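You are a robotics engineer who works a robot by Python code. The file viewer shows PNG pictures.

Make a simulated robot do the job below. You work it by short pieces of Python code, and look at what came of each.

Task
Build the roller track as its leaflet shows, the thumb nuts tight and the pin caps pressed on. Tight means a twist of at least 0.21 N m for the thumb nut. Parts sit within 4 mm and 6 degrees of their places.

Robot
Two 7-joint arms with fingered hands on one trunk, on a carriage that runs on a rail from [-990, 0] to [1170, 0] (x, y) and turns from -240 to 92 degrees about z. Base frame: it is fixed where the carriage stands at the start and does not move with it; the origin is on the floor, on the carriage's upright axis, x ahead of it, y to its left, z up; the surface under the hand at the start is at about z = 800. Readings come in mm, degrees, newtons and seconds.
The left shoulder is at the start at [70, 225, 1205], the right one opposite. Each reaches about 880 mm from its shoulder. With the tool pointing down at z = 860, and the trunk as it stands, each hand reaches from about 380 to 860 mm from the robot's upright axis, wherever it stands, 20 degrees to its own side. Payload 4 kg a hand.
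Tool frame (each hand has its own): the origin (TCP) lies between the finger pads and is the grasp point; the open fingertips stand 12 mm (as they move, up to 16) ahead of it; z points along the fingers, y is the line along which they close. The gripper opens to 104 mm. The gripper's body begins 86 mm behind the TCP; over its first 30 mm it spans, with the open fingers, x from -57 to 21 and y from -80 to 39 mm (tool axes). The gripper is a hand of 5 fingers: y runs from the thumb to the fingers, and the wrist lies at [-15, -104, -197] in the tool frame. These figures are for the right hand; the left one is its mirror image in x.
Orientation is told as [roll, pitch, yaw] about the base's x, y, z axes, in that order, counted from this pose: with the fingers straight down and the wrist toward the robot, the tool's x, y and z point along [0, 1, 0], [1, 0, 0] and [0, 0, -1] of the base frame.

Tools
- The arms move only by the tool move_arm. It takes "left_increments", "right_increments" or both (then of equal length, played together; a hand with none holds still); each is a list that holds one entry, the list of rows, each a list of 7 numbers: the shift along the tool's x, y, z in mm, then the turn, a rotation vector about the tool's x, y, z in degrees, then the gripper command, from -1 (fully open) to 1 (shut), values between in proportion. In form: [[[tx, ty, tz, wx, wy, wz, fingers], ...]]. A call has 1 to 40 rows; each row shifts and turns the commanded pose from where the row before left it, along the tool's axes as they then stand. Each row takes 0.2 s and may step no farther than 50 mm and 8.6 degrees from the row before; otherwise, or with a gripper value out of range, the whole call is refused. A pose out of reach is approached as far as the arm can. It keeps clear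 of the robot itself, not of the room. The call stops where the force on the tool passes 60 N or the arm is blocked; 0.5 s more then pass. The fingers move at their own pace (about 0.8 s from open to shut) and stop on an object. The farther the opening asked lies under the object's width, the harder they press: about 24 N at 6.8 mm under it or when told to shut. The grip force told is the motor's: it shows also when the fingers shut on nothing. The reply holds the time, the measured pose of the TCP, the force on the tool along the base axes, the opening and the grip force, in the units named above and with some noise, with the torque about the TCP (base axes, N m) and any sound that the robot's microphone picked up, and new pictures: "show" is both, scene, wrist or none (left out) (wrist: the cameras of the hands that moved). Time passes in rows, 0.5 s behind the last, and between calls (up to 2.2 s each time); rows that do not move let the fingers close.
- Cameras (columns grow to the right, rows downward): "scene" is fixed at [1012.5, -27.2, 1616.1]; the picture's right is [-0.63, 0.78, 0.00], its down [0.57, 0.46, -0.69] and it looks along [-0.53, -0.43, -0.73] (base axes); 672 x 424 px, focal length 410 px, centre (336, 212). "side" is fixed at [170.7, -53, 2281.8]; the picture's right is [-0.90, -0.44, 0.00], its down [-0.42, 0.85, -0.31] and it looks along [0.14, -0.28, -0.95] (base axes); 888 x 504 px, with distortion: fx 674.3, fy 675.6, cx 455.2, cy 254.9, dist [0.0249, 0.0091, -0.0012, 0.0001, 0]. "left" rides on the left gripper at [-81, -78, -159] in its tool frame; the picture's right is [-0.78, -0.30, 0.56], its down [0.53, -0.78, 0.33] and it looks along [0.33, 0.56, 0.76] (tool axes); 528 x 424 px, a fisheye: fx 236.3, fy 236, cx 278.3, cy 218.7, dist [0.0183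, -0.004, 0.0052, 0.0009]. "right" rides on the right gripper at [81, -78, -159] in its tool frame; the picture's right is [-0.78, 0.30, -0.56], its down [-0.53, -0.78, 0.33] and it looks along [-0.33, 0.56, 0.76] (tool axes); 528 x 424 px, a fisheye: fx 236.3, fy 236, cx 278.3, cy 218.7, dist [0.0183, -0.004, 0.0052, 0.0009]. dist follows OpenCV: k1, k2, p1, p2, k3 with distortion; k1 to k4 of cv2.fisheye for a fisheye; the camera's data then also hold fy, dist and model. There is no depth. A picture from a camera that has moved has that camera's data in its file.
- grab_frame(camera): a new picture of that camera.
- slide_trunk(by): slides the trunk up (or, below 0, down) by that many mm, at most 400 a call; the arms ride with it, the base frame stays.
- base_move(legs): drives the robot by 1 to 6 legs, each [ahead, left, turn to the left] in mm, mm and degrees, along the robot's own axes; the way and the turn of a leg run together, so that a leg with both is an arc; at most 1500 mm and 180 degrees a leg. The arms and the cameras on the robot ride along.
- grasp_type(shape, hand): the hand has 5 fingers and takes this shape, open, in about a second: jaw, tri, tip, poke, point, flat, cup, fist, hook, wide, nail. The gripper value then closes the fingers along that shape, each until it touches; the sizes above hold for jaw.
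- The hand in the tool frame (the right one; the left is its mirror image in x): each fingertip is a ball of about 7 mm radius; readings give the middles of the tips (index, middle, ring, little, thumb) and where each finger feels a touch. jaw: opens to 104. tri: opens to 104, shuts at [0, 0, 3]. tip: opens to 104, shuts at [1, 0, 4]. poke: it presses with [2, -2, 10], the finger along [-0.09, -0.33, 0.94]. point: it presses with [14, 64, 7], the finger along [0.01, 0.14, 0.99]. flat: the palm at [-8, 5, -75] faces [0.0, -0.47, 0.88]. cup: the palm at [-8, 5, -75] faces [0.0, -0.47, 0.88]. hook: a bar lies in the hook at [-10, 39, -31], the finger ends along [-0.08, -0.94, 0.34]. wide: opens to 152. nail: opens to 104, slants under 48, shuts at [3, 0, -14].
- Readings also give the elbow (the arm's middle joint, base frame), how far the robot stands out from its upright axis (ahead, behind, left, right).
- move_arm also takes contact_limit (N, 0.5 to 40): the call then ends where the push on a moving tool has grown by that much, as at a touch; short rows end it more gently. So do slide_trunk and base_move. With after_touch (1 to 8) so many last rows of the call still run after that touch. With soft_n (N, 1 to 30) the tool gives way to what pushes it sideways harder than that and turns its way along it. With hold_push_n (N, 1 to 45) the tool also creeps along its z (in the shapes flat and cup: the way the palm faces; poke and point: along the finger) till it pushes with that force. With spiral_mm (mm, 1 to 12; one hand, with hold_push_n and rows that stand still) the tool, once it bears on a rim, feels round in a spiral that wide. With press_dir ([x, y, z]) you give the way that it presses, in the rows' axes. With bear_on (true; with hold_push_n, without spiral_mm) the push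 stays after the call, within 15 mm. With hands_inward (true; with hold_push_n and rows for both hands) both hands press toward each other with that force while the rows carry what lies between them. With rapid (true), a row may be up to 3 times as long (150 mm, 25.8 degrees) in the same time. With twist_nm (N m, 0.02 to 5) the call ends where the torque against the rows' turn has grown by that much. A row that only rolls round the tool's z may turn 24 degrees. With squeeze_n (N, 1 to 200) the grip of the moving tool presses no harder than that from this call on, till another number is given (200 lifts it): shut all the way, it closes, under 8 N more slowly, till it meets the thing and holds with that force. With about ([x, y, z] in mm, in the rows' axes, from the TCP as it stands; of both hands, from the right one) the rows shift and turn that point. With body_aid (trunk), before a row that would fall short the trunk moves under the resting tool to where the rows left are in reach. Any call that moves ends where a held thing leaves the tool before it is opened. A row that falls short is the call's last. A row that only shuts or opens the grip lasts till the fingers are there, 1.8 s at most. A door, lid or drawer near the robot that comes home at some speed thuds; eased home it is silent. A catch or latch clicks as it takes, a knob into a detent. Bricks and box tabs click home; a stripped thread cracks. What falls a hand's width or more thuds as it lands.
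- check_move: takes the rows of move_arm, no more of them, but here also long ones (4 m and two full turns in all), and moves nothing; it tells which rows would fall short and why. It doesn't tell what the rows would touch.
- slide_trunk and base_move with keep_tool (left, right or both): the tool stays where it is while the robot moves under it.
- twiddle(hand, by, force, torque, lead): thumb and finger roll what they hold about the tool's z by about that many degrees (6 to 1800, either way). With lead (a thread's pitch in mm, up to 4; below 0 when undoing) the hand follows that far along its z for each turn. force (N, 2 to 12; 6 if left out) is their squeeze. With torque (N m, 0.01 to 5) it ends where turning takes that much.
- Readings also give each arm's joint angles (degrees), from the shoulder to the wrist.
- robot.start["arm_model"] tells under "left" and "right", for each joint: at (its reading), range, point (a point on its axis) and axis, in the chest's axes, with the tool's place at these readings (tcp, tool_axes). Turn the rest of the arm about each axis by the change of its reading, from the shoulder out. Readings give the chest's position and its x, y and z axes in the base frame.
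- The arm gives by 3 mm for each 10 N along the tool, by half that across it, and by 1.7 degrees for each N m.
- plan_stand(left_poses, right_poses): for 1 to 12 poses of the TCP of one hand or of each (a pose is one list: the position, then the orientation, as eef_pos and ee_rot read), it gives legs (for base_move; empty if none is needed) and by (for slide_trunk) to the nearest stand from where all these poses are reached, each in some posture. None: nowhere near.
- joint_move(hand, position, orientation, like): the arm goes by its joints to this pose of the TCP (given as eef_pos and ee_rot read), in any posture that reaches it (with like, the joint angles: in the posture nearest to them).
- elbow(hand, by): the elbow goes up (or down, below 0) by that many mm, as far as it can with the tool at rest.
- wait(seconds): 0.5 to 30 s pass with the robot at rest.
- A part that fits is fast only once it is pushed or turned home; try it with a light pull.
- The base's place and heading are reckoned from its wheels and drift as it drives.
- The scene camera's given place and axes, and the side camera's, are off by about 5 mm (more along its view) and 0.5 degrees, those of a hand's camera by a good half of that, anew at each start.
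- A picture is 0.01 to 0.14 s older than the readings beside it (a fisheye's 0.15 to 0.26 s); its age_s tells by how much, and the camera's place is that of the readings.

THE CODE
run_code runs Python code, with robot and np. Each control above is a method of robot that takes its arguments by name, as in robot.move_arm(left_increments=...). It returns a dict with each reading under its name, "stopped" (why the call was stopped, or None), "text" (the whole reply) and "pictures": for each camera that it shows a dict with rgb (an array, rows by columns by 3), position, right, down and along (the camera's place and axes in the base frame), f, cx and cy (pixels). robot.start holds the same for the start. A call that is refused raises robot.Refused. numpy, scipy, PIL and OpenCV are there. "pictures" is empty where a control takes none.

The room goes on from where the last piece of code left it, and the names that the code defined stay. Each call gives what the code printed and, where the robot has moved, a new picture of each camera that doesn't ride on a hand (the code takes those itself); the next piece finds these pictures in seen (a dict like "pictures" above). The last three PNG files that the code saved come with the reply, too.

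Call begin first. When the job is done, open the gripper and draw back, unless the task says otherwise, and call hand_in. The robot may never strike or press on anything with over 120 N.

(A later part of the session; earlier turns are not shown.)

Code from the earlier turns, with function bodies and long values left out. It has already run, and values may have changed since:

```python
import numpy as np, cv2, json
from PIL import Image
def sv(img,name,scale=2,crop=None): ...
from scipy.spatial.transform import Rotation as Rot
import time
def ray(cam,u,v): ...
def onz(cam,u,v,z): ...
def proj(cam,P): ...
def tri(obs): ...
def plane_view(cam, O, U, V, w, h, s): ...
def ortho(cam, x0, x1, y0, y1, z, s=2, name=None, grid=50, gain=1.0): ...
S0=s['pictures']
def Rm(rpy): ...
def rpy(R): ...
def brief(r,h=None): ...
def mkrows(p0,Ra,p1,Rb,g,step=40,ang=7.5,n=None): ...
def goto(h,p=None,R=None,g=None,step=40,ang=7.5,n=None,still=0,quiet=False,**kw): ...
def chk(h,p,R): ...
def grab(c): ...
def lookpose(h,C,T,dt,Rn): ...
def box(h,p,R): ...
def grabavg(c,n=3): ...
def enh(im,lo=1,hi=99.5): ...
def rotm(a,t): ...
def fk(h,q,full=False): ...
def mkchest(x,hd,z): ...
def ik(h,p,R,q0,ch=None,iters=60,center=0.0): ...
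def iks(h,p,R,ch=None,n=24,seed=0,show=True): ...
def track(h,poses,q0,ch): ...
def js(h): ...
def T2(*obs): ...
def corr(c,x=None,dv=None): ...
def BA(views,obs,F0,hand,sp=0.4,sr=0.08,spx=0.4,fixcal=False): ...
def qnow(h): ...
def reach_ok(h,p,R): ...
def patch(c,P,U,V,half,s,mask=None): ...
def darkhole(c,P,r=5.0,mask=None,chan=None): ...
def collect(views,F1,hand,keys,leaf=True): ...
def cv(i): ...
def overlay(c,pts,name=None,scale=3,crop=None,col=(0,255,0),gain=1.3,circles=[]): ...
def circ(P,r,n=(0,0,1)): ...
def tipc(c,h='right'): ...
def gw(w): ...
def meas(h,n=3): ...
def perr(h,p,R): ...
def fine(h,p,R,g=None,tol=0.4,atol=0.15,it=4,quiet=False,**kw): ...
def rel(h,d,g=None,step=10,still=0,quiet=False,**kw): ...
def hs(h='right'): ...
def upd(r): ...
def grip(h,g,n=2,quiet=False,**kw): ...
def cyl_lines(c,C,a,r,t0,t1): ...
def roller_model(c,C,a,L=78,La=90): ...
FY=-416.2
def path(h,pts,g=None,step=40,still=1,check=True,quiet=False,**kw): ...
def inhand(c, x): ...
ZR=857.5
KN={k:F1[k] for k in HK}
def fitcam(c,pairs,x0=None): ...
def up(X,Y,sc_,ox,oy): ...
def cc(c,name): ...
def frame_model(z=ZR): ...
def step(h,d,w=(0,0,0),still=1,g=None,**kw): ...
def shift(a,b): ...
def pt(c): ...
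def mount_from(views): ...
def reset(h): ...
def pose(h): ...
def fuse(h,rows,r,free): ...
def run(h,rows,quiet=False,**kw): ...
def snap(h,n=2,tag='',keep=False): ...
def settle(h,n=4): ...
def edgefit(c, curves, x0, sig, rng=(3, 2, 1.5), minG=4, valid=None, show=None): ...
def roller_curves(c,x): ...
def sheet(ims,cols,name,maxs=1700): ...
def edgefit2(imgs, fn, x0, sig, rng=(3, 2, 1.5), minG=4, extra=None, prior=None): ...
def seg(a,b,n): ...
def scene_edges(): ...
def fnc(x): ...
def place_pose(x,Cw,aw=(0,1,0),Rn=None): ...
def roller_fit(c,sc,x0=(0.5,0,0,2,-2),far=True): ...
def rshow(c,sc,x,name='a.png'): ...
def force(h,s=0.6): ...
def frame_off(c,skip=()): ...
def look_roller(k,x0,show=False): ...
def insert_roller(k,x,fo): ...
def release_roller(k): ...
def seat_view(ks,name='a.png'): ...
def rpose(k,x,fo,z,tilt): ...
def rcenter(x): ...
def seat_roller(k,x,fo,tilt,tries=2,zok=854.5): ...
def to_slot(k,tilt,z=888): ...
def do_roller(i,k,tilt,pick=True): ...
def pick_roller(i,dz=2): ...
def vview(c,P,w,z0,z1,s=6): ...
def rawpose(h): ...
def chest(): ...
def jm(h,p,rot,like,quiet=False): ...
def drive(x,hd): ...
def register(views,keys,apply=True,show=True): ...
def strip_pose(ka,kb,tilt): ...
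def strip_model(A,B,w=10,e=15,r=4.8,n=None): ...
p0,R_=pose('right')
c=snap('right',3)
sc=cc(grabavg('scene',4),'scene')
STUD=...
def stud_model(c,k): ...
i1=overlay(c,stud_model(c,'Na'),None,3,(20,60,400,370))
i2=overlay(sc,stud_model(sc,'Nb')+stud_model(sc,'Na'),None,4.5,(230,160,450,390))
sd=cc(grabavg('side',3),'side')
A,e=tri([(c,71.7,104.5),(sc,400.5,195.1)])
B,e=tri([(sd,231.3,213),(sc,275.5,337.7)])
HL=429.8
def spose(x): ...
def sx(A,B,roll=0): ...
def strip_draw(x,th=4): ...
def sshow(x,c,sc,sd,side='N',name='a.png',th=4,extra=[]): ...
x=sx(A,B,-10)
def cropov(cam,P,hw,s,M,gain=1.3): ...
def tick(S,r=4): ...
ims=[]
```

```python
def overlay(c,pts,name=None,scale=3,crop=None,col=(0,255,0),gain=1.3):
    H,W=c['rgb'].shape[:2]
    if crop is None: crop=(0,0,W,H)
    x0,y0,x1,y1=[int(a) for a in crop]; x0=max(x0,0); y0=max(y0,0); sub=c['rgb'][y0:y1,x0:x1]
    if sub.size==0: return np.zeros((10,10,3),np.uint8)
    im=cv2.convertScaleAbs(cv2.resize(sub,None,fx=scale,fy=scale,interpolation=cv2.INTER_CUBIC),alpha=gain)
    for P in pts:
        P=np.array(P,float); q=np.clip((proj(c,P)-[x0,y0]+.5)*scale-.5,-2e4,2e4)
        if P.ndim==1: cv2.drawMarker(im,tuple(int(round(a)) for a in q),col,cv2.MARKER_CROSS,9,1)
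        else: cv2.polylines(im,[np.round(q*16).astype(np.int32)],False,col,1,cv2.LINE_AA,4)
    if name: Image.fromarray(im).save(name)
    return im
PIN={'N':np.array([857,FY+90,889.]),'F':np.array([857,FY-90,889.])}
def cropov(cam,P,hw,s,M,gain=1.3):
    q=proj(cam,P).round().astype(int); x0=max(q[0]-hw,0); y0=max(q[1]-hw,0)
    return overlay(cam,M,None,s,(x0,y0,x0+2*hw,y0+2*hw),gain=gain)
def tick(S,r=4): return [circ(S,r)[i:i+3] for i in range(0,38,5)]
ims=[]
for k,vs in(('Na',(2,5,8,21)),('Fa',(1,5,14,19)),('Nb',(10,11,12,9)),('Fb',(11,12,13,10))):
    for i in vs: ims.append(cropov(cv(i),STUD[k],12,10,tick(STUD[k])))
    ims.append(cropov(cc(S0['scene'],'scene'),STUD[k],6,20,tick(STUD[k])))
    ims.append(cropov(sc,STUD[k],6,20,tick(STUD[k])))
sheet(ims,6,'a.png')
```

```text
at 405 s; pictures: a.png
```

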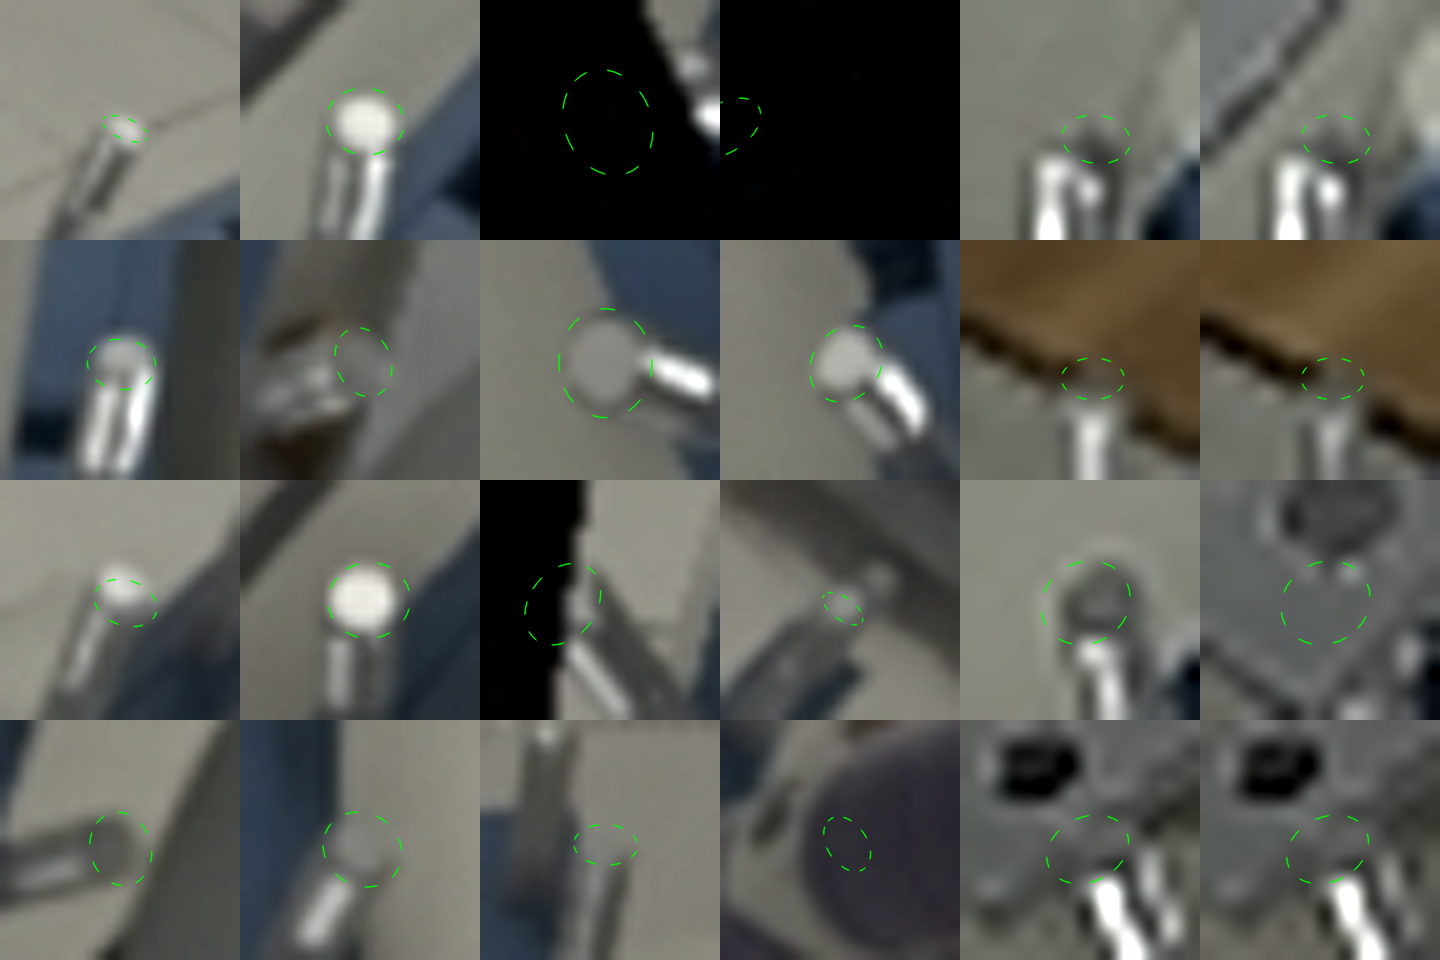

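```python
SOFF={'Na':(-0.6,0.3),'Nb':(0.6,0.2),'Fa':(0,0.1),'Fb':(0.35,0.2)}
def scn(sc,k): q=dict(sc); q['cx']=sc['cx']+SOFF[k][0]; q['cy']=sc['cy']+SOFF[k][1]; return q
def strip_fit(c,sc,x0,side='N',th=4,rng=(3,2,1.5),use_a=True,holes=True,sig=(5,5,5,3,3,10),prior=None):
    sa,sb=scn(sc,side+'a'),scn(sc,side+'b')
    def fn(x):
        A,B,u,v,n=spose(x); out=[]
        out.append((0,proj(c,seg(A-u*12+v*10,A+u*185+v*10,36))))
        out.append((0,proj(c,seg(A-u*12-v*10,A+u*60-v*10,14))))
        out.append((0,proj(c,seg(A-u*12-v*10-n*th,A+u*180-v*10-n*th,30))))
        out.append((0,proj(c,seg(A-u*15-v*8,A-u*15+v*8,8))))
        if holes: out.append((0,proj(c,circ(A,4.8,n)[:-1:2])))
        out.append((1,proj(sb,seg(B-u*120-v*10,B+u*10-v*10,26))))
        out.append((1,proj(sb,seg(B+u*15-v*7,B+u*15+v*7,5))))
        if holes: out.append((1,proj(sb,circ(B,4.8,n)[:-1:3])))
        if use_a: out.append((1,proj(sa,seg(A-u*8-v*10,A+u*90-v*10,16))))
        return out
    return edgefit2([c['rgb'],sc['rgb']],fn,x0,sig,rng=rng,prior=prior)
def sshow(x,c,sc,side='N',name='a.png',th=4,extra=[]):
    A,B,u,v,n=spose(x); M=strip_draw(x,th)+extra+[tick(STUD[side+'a'])[i] for i in range(8)]+[tick(STUD[side+'b'])[i] for i in range(8)]
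    print('A-stud',A-STUD[side+'a'],'B-stud',B-STUD[side+'b'],'ypr',np.array(x[3:]))
    sheet([cropov(c,A+u*8,30,7,M),cropov(c,A+u*170,42,5,M),cropov(scn(sc,side+'a'),A+u*5,15,14,M),cropov(scn(sc,side+'b'),B-u*5,15,14,M)],4,name)
A=np.array([382.2,-333.8,945.5]); d=ray(sc,275.5,337.7)
from scipy.optimize import brentq
t=brentq(lambda t:np.linalg.norm(sc['position']+d*t-A)-HL,600,800); B=sc['position']+d*t; print(B,(A+B)/2,c['tcp'])
x,info=strip_fit(c,sc,sx(A,B,-10),rng=(4,3,2,1.5)); print(x,info); sshow(x,c,sc)
```

```text
[ 811.62 -315.82  942.77] [ 596.91 -324.81  944.14] [ 594.42 -326.04  945.19]
[ 596.82 -325.67  942.87    2.17   -0.54    0.64] {'n': [(76, 108), (59, 60)], 'med': 0.19, 'sd': array([0.27, 0.11, 0.25, 0.05, 0.06, 0.78])}
A-stud [ 2.99 -7.62 38.4 ] B-stud [ 2.66  8.67 34.35] ypr [ 2.17 -0.54  0.64]
at 405 s; pictures: a.png
```

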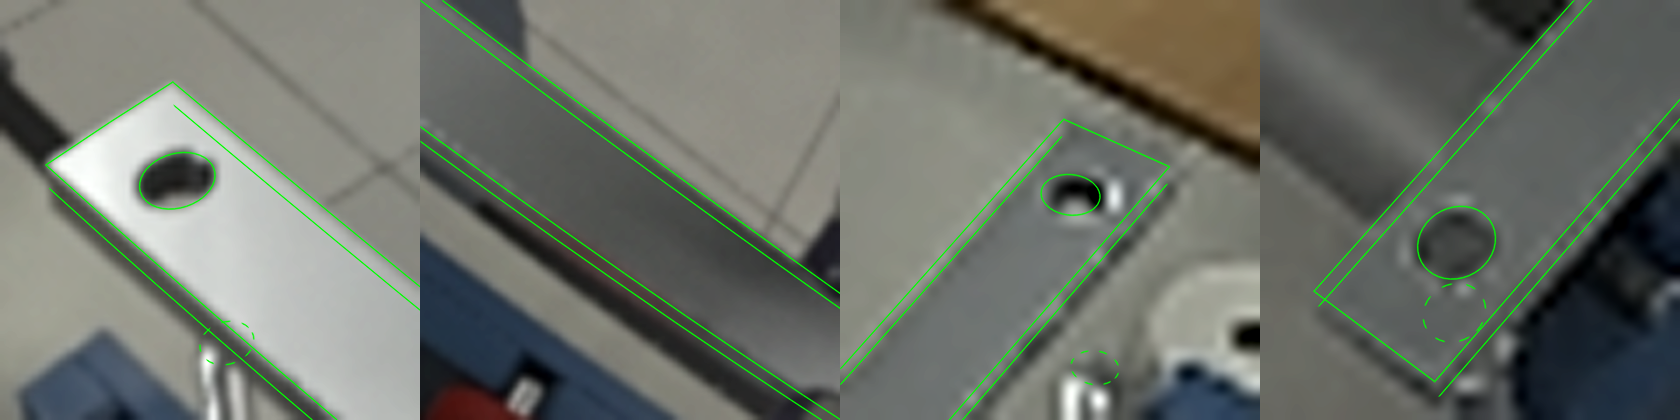

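```python
TH=6
def sT(x): A,B,u,v,n=spose(x); return np.array(x[:3]),np.array([u,v,n]).T
def hand_for(x,xt,p=None,R=None):
    if p is None: p,R=pose('right')
    C,S=sT(x); Ct,St=sT(xt); D=St@S.T
    return Ct+D@(p-C),D@R
def starget(side,ha,hb,top=TH,oa=(0,0),ob=(0,0)):
    A=STUD[side+'a']+[oa[0],oa[1],top+ha]; B=STUD[side+'b']+[ob[0],ob[1],top+hb]
    u=(B-A)/np.linalg.norm(B-A); return sx(A,A+u*HL,0)
x,info=strip_fit(c,sc,x,th=TH); print(x,info)
xt=starget('N',5,11); p,R=hand_for(x,xt); print(p,rpy(R))
goto('right',p,R,step=4,ang=1,still=3,contact_limit=2.5)
def slook(x0,side,show=True,th=TH,**kw):
    c=snap('right',3); sc=cc(grabavg('scene',4),'scene'); x,info=strip_fit(c,sc,x0,side,th=th,**kw); print(info)
    if show: sshow(x,c,sc,side,th=th,extra=stud_model(c,side+'a')[:2])
    return x,c,sc
x,c,sc=slook(xt,'N')
```

```text
[ 597.02 -325.74  943.19    2.24   -0.52   -0.04] {'n': [(98, 108), (54, 60)], 'med': 0.24, 'sd': array([0.25, 0.09, 0.23, 0.04, 0.05, 0.7 ])}
[ 591.32 -326.4   922.44] [-1.32 -1.95 93.68]
right t 407.2 p [593.4, -325.7, 923.6] r [-1.6, -1.8, 93.7] F [-0.4, 0.1, -1.0] T [0.0, 0.0, 0.0] w 14.9 g 24.0
{'n': [(54, 108), (60, 60)], 'med': 0.27, 'sd': array([0.25, 0.14, 0.19, 0.04, 0.07, 1.16])}
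A-stud [1.26 2.65 8.14] B-stud [ 1.04 -1.72 21.06] ypr [-0.58  1.72  7.86]
at 407 s; pictures: scene, side, a.png
```

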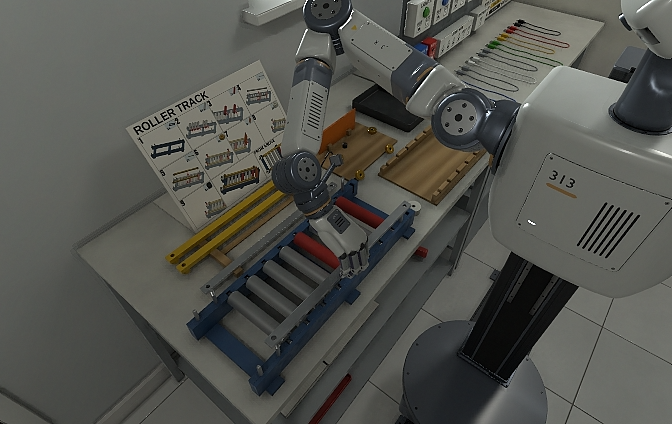

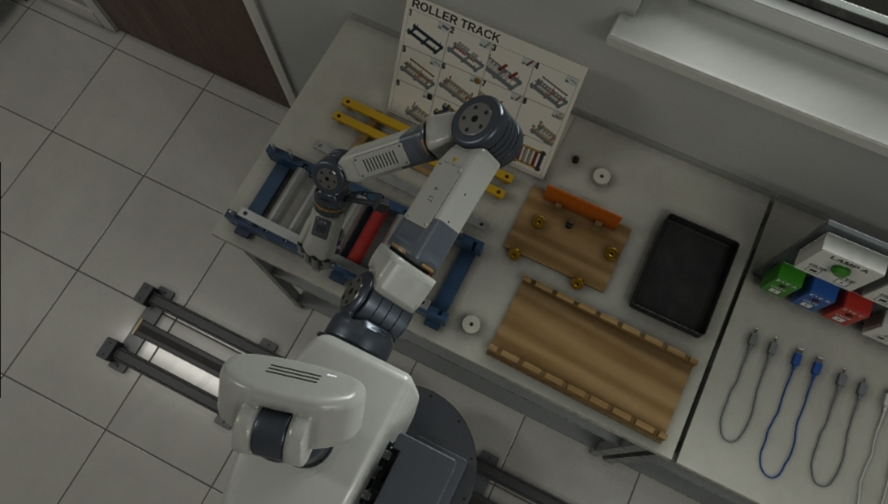

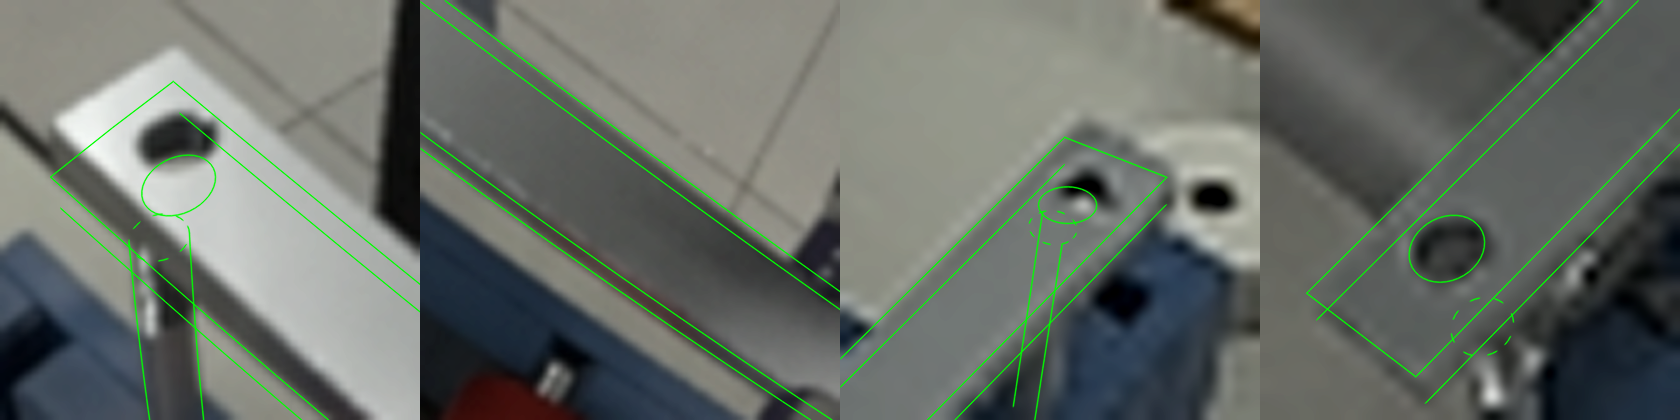

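```python
def strip_curves(c,sc,x,side,th,holes=True,use_a=True):
    sa,sb=scn(sc,side+'a'),scn(sc,side+'b'); A,B,u,v,n=spose(x); out=[]
    out.append((0,proj(c,seg(A-u*12+v*10,A+u*185+v*10,36))))
    out.append((0,proj(c,seg(A-u*12-v*10,A+u*60-v*10,14))))
    out.append((0,proj(c,seg(A-u*12-v*10-n*th,A+u*180-v*10-n*th,30))))
    out.append((0,proj(c,seg(A-u*15-v*8,A-u*15+v*8,8))))
    if holes: out.append((0,proj(c,circ(A,4.8,n)[:-1:2])))
    out.append((1,proj(sb,seg(B-u*120-v*10,B+u*10-v*10,26))))
    out.append((1,proj(sb,seg(B+u*15-v*7,B+u*15+v*7,5))))
    if holes: out.append((1,proj(sb,circ(B,4.8,n)[:-1:3])))
    if use_a: out.append((1,proj(sa,seg(A-u*8-v*10,A+u*90-v*10,16))))
    return out
def gradimg(im):
    g=cv2.GaussianBlur(im.astype(np.float32),(0,0),0.9); return cv2.Sobel(g,cv2.CV_32F,1,0)/8,cv2.Sobel(g,cv2.CV_32F,0,1)/8
def score(G,cur,cap=14):
    s=0
    for i,q in cur:
        t=np.gradient(q,axis=0); t/=np.linalg.norm(t,axis=1)[:,None]+1e-9; q=q.astype(np.float32)
        gx=cv2.remap(G[i][0],q[None,:,0],q[None,:,1],cv2.INTER_LINEAR)[0]; gy=cv2.remap(G[i][1],q[None,:,0],q[None,:,1],cv2.INTER_LINEAR)[0]
        s+=np.minimum(np.linalg.norm(gx*-t[:,1:2]+gy*t[:,0:1],axis=1),cap).sum()
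    return s
def strip_fit(c,sc,x0,side='N',th=TH,holes=True,use_a=True,span=2.4,sig=(3,3,3,3,3,3)):
    G=[gradimg(c['rgb']),gradimg(sc['rgb'])]; x0=np.array(x0,float); cand=[]
    for dy in np.arange(-span,span+.01,0.3):
        for dp in np.arange(-span,span+.01,0.4):
            x=x0+[0,0,0,dy,dp,0]; cand.append((score(G,strip_curves(c,sc,x,side,th,holes,use_a)),x))
    cand.sort(key=lambda a:-a[0]); best=None
    for s_,x in cand[:4]:
        x,info=edgefit2([c['rgb'],sc['rgb']],lambda x:strip_curves(c,sc,x,side,th,holes,use_a),x,sig,rng=(2.5,1.5,1.2),prior=x0)
        s_=score(G,strip_curves(c,sc,x,side,th,holes,use_a))
        if best is None or s_>best[0]: best=(s_,x,info)
    best[2]['score']=round(best[0]); best[2].pop('sd'); return best[1],best[2]
t0=time.time(); x,info=strip_fit(c,sc,xt); print(x,info,time.time()-t0)
force('right',2)
x,c,sc=slook(x,'N')
```

```text
[ 592.54 -326.04  919.63   -1.26    0.27    2.31] {'n': [(97, 108), (56, 60)], 'med': 0.15, 'score': 2106} 1.4191441535949707
{'n': [(94, 108), (55, 60)], 'med': 0.18, 'score': 2079}
A-stud [-1.09  6.63 10.45] B-stud [-1.32 -6.3  16.16] ypr [-1.72  0.76  1.57]
at 409 s; pictures: scene, side, a.png
```

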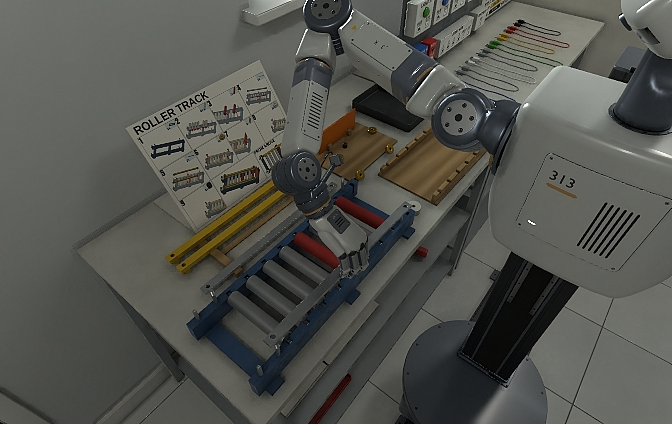

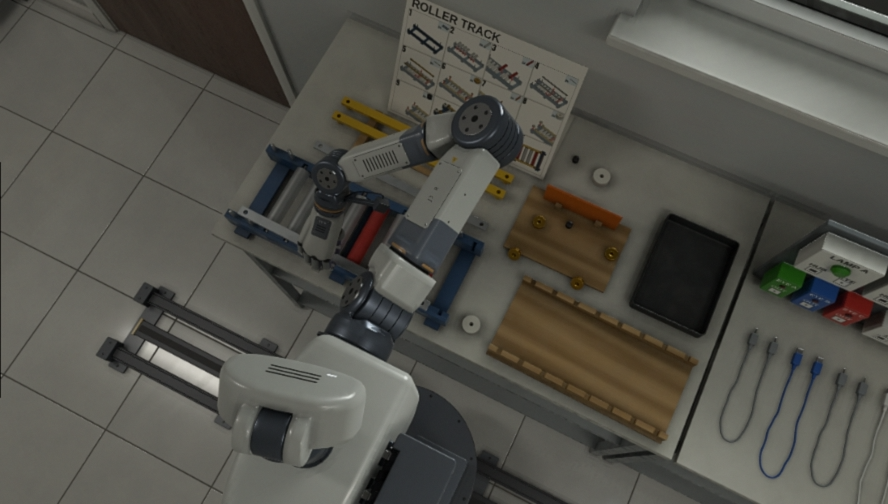

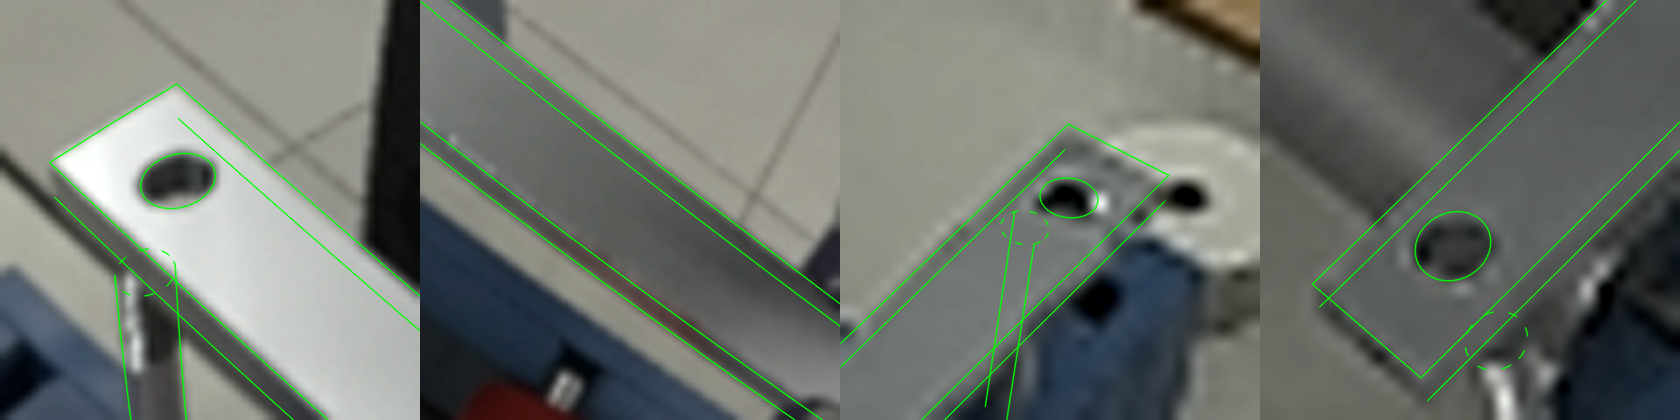

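```python
def hole_track(n,dt=0.5):
    A,B,u,v,nn=spose(x); out=[]
    for i in range(n):
        r=upd(robot.wait(seconds=dt)); c_=snap('right',1); q=proj(c_,A); g=c_['rgb'].mean(2)
        x0,y0=int(q[0])-14,int(q[1])-14; sub=g[y0:y0+28,x0:x0+28].astype(np.float32)
        d=cv2.GaussianBlur(sub,(0,0),6)-cv2.GaussianBlur(sub,(0,0),2.2); yy,xx=np.unravel_index(d.argmax(),d.shape)
        o=darkhole(c_,onz(c_,x0+xx,y0+yy,A[2]),4.5); out.append(o[0][:2]-STUD['Na'][:2] if o else [np.nan]*2)
        print(r['time_s'],out[-1],r['right_grasp_force'],r['right_width'])
    return np.array(out)
o=hole_track(10)
```

```text
409.7 [-1.54  6.86] 24.5 14.8
410.2 [-1.56  6.86] 24.1 14.8
410.7 [-1.56  6.85] 23.5 15.1
411.2 [-5.54 -2.03] 23.9 15.1
411.8 [-5.74 -2.07] 24.1 15.1
412.3 [-5.88 -2.04] 23.7 15.1
412.8 [-3.98  2.47] 24.4 15.1
413.3 [-4.6   2.45] 24.2 15.1
413.8 [-4.39  2.37] 23.6 15.1
414.3 [-2.86  5.67] 24.1 15.3
at 414 s; pictures: scene, side
```

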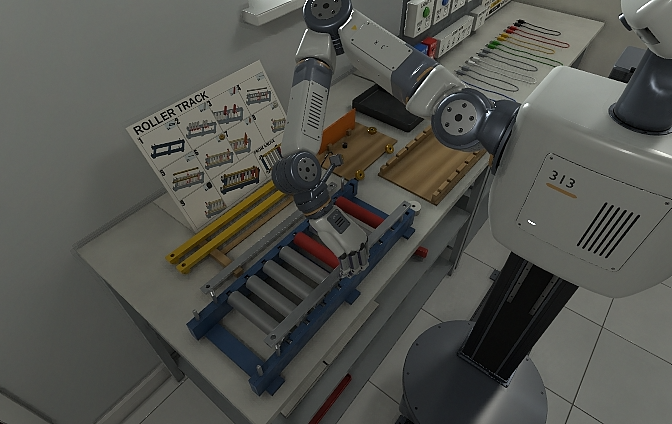

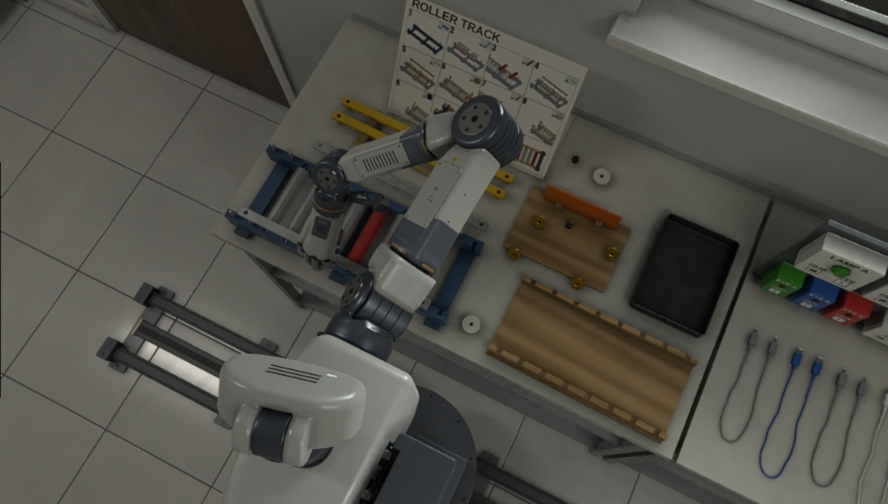

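```python
rel('right',[0,0,4],step=2,quiet=True)
grip('right',gw(15.5),3); hs()
x[2]+=4
o=hole_track(12)
```

```text
right t 416.2 p [593.4, -325.3, 926.0] r [-1.6, -1.8, 93.7] F [-0.3, -0.5, -0.5] T [-0.03, 0.01, -0.03] w 16.0 g 0.1
  tips [[5.6, 15.2, 4.4], [-11.3, 14.1, 3.5], [-27.5, 16.4, 1.7], [-42.9, 17.0, -11.6], [-0.5, -15.6, 3.7]] touch None
416.7 [ 0.25 -8.51] 0.1 16.0
417.2 [ 0.23 -8.49] 0.0 16.0
417.7 [ 0.23 -8.51] 0.1 16.0
418.2 [ 0.23 -8.5 ] 0.0 16.0
418.7 [ 0.22 -8.52] 0.1 16.0
419.2 [ 0.21 -8.51] 0.1 16.0
419.7 [ 0.24 -8.51] 0.1 16.0
420.2 [ 0.22 -8.52] 0.0 16.0
420.8 [ 0.22 -8.51] 0.2 16.0
421.3 [ 0.17 -8.52] 0.0 16.0
421.8 [ 0.23 -8.5 ] 0.0 16.0
422.3 [ 0.23 -8.52] 0.0 16.0
at 422 s; pictures: scene, side
```

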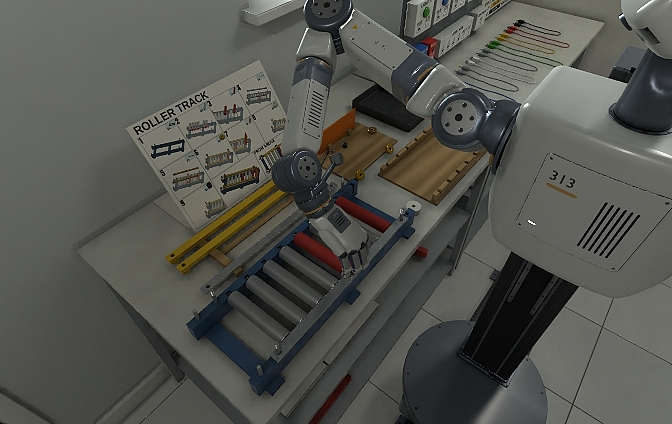

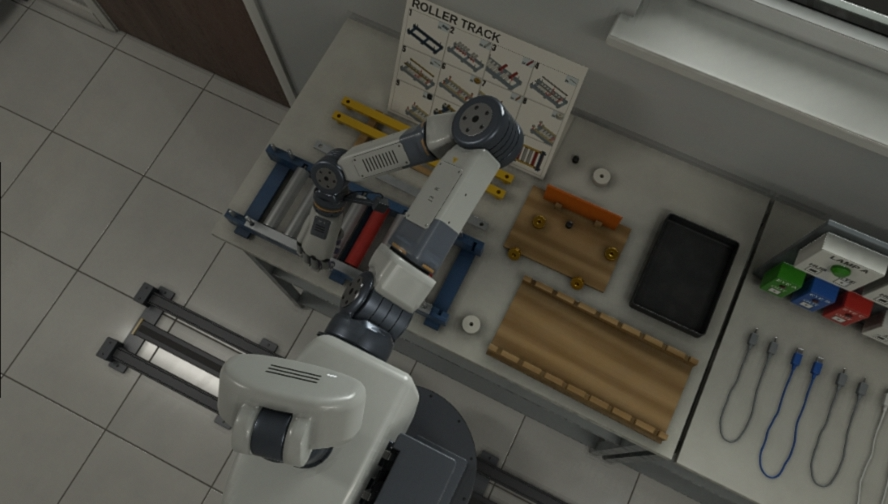

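```python
c=snap('right',3); sc=cc(grabavg('scene',4),'scene')
i1=overlay(c,[],None,3,(20,60,380,370)); i2=overlay(sc,[],None,4.2,(230,170,440,392))
sheet([i1,i2],2,'a.png',1900)
```

```text
at 422 s; pictures: a.png
```

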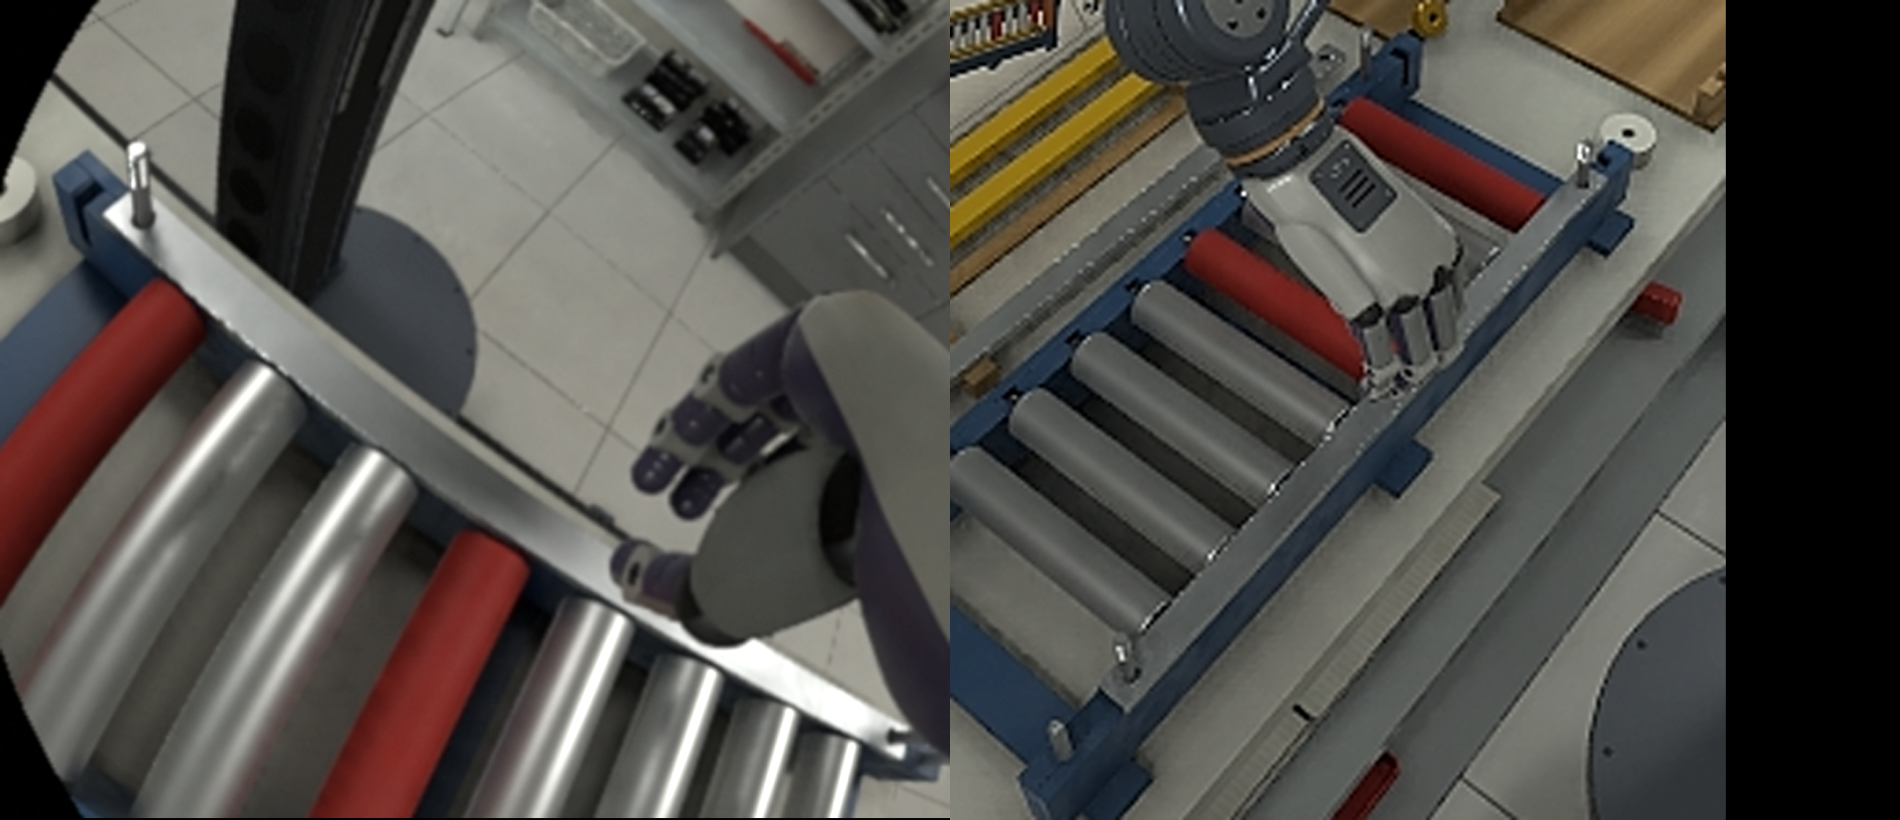

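```python
xs_=sx(STUD['Na']+[0,0,ZR+6-906.5],STUD['Nb']+[0,0,ZR+6-906.5]); sshow(xs_,c,sc,'N',th=6)
C,Rs=strip_pose('g1a','g1b',-11); Rs=Rot.from_euler('z',2,degrees=True).as_matrix()@Rs
P=np.array([C[0]-1,C[1],821.7])-Rs@[0,0,3.2]; print(P,rpy(Rs))
r=path('right',[([594,-326,955],[0,-2,92]),(P+[0,-5,130],Rs),(P+[0,-3,45],Rs)],g=gw(28),step=25,still=2); js('right'); settle('right',4)
r=goto('right',P+[0,0,18],Rs,step=4,contact_limit=3); hs()
c=snap('right',2); _=overlay(c,strip_model(KN['g1a'],KN['g1b'])+strip_model(KN['y1a'],KN['y1b'])+tipc(c),'b.png',3,(20,60,400,370))
```

```text
A-stud [  0.   0. -43.] B-stud [  0.   0. -43.] ypr [0. 0. 0.]
[ 568.43 -570.96  824.84] [ -0.   -11.    90.74]
right t 426.3 p [569.6, -575.3, 867.6] r [0.3, -11.1, 90.5] F [-0.3, -0.6, 0.2] T [-0.01, 0.03, 0.01] w 28.6 g 0.1
right q [39.8, 99.3, -82.8, 74.7, 151.2, -84.5, -137.9] elbow [380.5, -563.6, 1232.8]
right t 430.3 p [569.4, -568.9, 842.4] r [0.3, -11.1, 90.4] F [1.0, 0.5, -0.2] T [-0.03, -0.01, 0.0] w 28.6 g 0.0
  tips [[6.1, 19.8, 3.7], [-10.9, 21.1, 4.1], [-28.3, 21.4, 1.2], [-42.4, 23.7, -12.4], [-0.2, -21.3, 3.2]] touch None
at 430 s; pictures: scene, side, a.png, b.png
```

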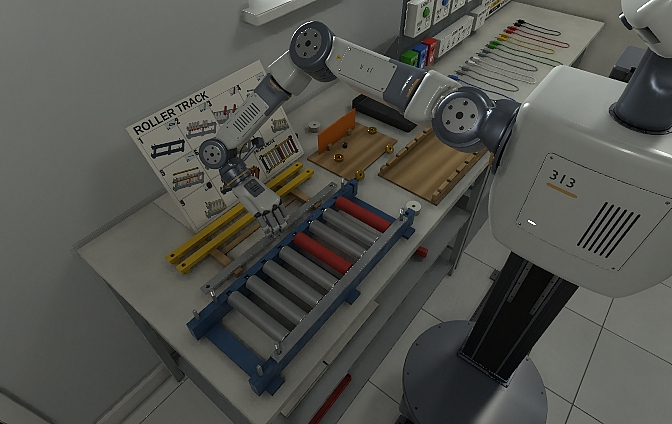

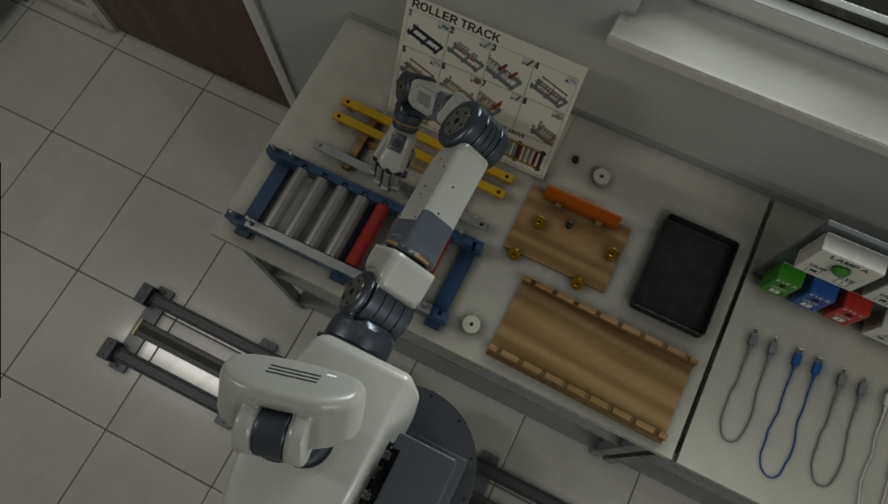

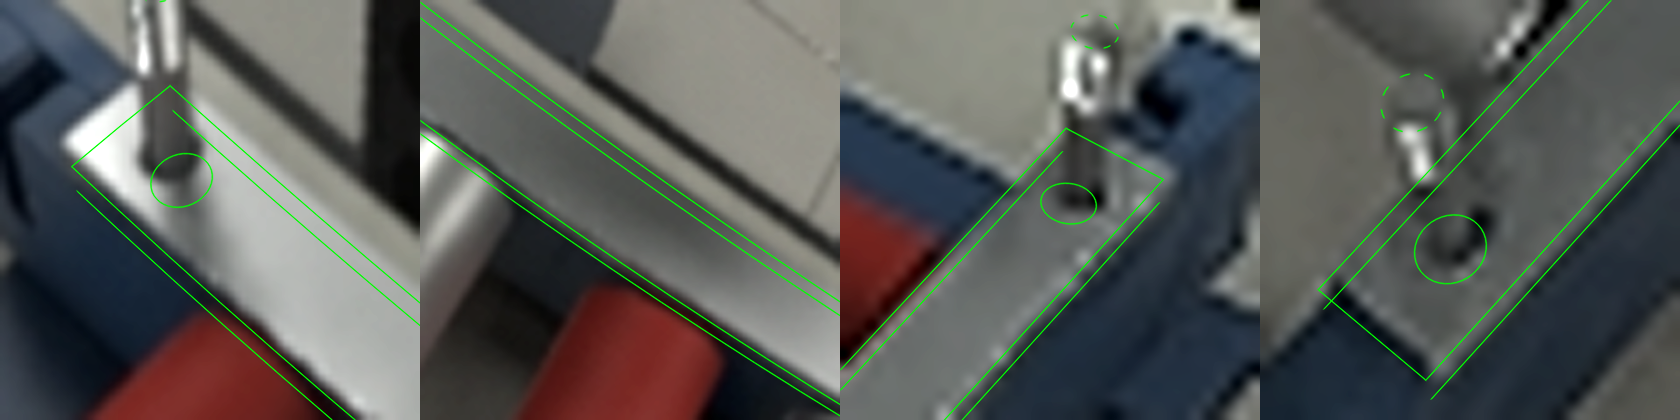

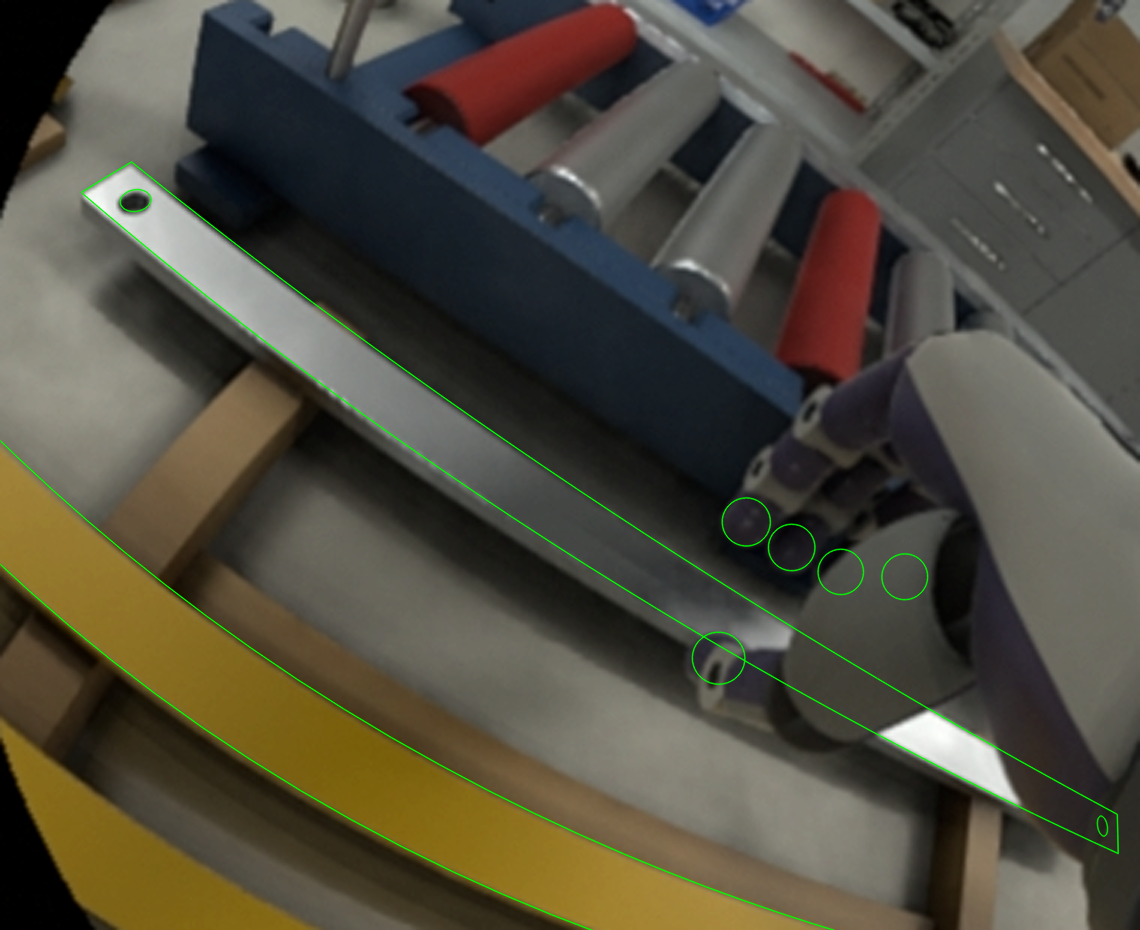

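```python
r=goto('right',P,Rs,step=3,contact_limit=3); hs()
if not r.get('stopped'):
    grip('right',gw(15.5),4); hs()
    rel('right',[0,0,7],step=2,still=2); hs()
    x=sx(KN['g1a']+[0,0,7],KN['g1b']+[0,0,7]); o=hole_track(10)
c=snap('right',2); _=overlay(c,strip_draw(x,6),'a.png',2.5,(20,60,400,370))
```

```text
right t 432.0 p [571.2, -570.9, 825.2] r [-0.4, -11.0, 90.7] F [0.7, 0.0, -0.5] T [-0.02, 0.0, -0.01] w 28.6 g 0.1
  tips [[6.1, 19.8, 3.7], [-10.9, 21.1, 4.1], [-28.3, 21.4, 1.2], [-42.4, 23.7, -12.4], [-0.2, -21.3, 3.2]] touch None
right t 434.0 p [571.1, -570.9, 825.6] r [-0.4, -11.0, 90.7] F [0.1, 0.4, 0.6] T [0.0, 0.04, -0.01] w 17.7 g 8.0
  tips [[5.9, 15.1, 3.5], [-10.3, 15.5, 3.8], [-28.3, 13.2, -0.3], [-42.8, 13.4, -11.5], [1.4, -15.4, 2.2]] touch [[5.2, 10.3, 2.7], [-10.7, 9.5, 3.2], [-26.1, 7.1, 1.6], None, [0.7, -9.9, 4.0]]
right t 435.7 p [571.5, -571.2, 831.9] r [-0.4, -11.0, 90.7] F [0.0, 0.4, -0.7] T [-0.01, 0.01, 0.02] w 17.1 g 7.0
  tips [[6.3, 15.7, 3.5], [-11.0, 13.9, 4.1], [-28.3, 13.2, -0.3], [-42.8, 13.4, -11.5], [0.1, -16.5, 3.1]] touch [[5.8, 9.5, 3.5], [-10.7, 8.1, 3.2], [-27.0, 6.5, 0.9], None, [0.1, -10.7, 3.9]]
436.2 [ -24.51 -230.1 ] 6.8 17.1
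436.7 [ -24.54 -230.11] 6.3 17.5
437.2 [ -27.19 -235.26] 8.2 16.8
437.8 [ -19.22 -239.76] 4.9 17.0
438.3 [ -25.95 -236.24] 7.5 17.2
438.8 [ -22.96 -231.22] 3.6 16.0
439.3 [ -26.24 -230.11] 8.9 17.6
439.8 [ -25.69 -223.08] 7.8 17.2
440.3 [ -25.85 -225.45] 6.1 16.8
440.8 [ -25.82 -226.4 ] 5.8 16.7
at 441 s; pictures: scene, side, a.png
```

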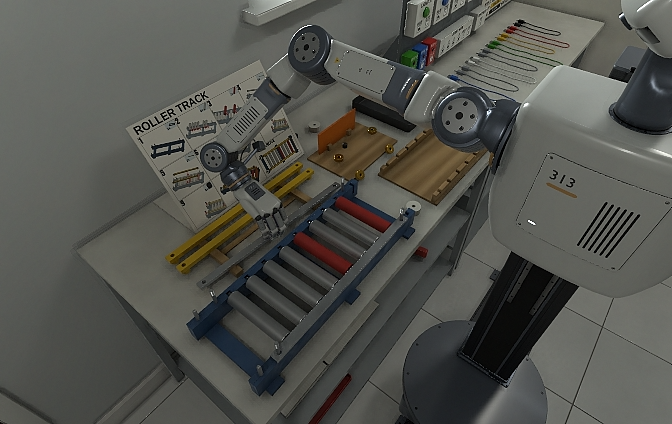

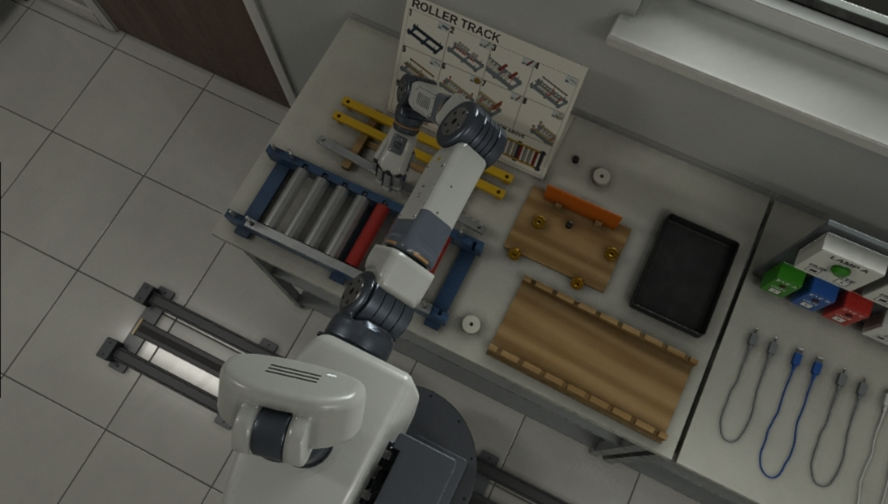

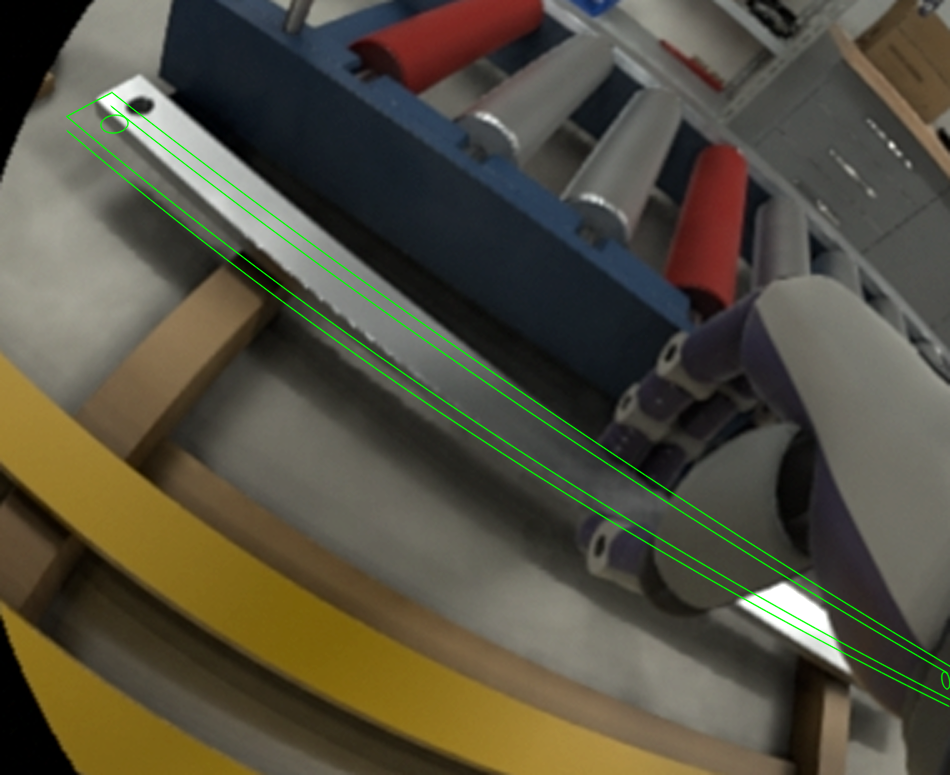

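```python
grip('right',1.0,3); hs()
p0,R_=pose('right')
r=path('right',[(p0+[0,-3,20],Rm([0,-11,93])),([572,-575,940],Rm([0,-11,95])),([594,-506,940],Rm([0,-11,95]))],step=12,still=3); hs(); js('right')
settle('right',4)
def hand_guess(yaw=5,pit=0,zt=0.5):
    p,R=pose('right'); C=p+R@[0.5,0,zt]; u=-(R@np.array([1,np.tan(np.radians(yaw)),np.tan(np.radians(pit))])); u/=np.linalg.norm(u)
    return sx(C-u*HL/2,C+u*HL/2,0)
x,c,sc=slook(hand_guess(),'F',span=3.6,use_a=False,sig=(3,3,3,3,3,8)); print(x)
i1=overlay(c,strip_draw(x,6),None,2.5,(20,60,380,370)); i2=overlay(sc,strip_draw(x,6),None,3.8,(170,140,400,345)); sheet([i1,i2],2,'b.png')
```

```text
right t 441.8 p [571.5, -571.3, 832.0] r [-0.4, -11.0, 90.7] F [0.0, 0.8, -1.2] T [0.0, -0.04, 0.01] w 14.3 g 24.3
  tips [[5.0, 15.3, 4.6], [-9.7, 13.1, 4.3], [-28.2, 10.7, 0.9], [-42.1, 12.7, -12.7], [0.8, -15.3, 2.1]] touch [[4.3, 10.6, 3.7], [-10.8, 8.4, 3.2], [-27.0, 6.9, 2.3], None, [1.1, -9.9, 2.6]]
right t 445.9 p [596.6, -506.5, 941.0] r [0.0, -11.0, 95.4] F [0.0, 0.2, -2.6] T [-0.01, 0.01, 0.01] w 14.1 g 23.8
  tips [[5.0, 15.3, 4.6], [-9.7, 13.1, 4.3], [-28.2, 10.7, 0.9], [-42.1, 12.7, -12.7], [0.7, -14.8, 1.6]] touch [[5.3, 12.0, 2.3], [-10.8, 9.3, 2.9], [-26.7, 6.6, 3.4], None, [-0.2, -10.5, 3.3]]
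right q [43.1, 105.7, -72.2, 93.0, 146.3, -84.0, -122.9] elbow [351.6, -555.0, 1262.9]
{'n': [(95, 108), (40, 44)], 'med': 0.11, 'score': 1770}
A-stud [-0.02  6.7  41.44] B-stud [-0.63 -4.66 21.51] ypr [-1.52 -2.66  4.56]
[ 593.67 -505.18  937.97   -1.52   -2.66    4.56]
at 448 s; pictures: scene, side, a.png, b.png
```

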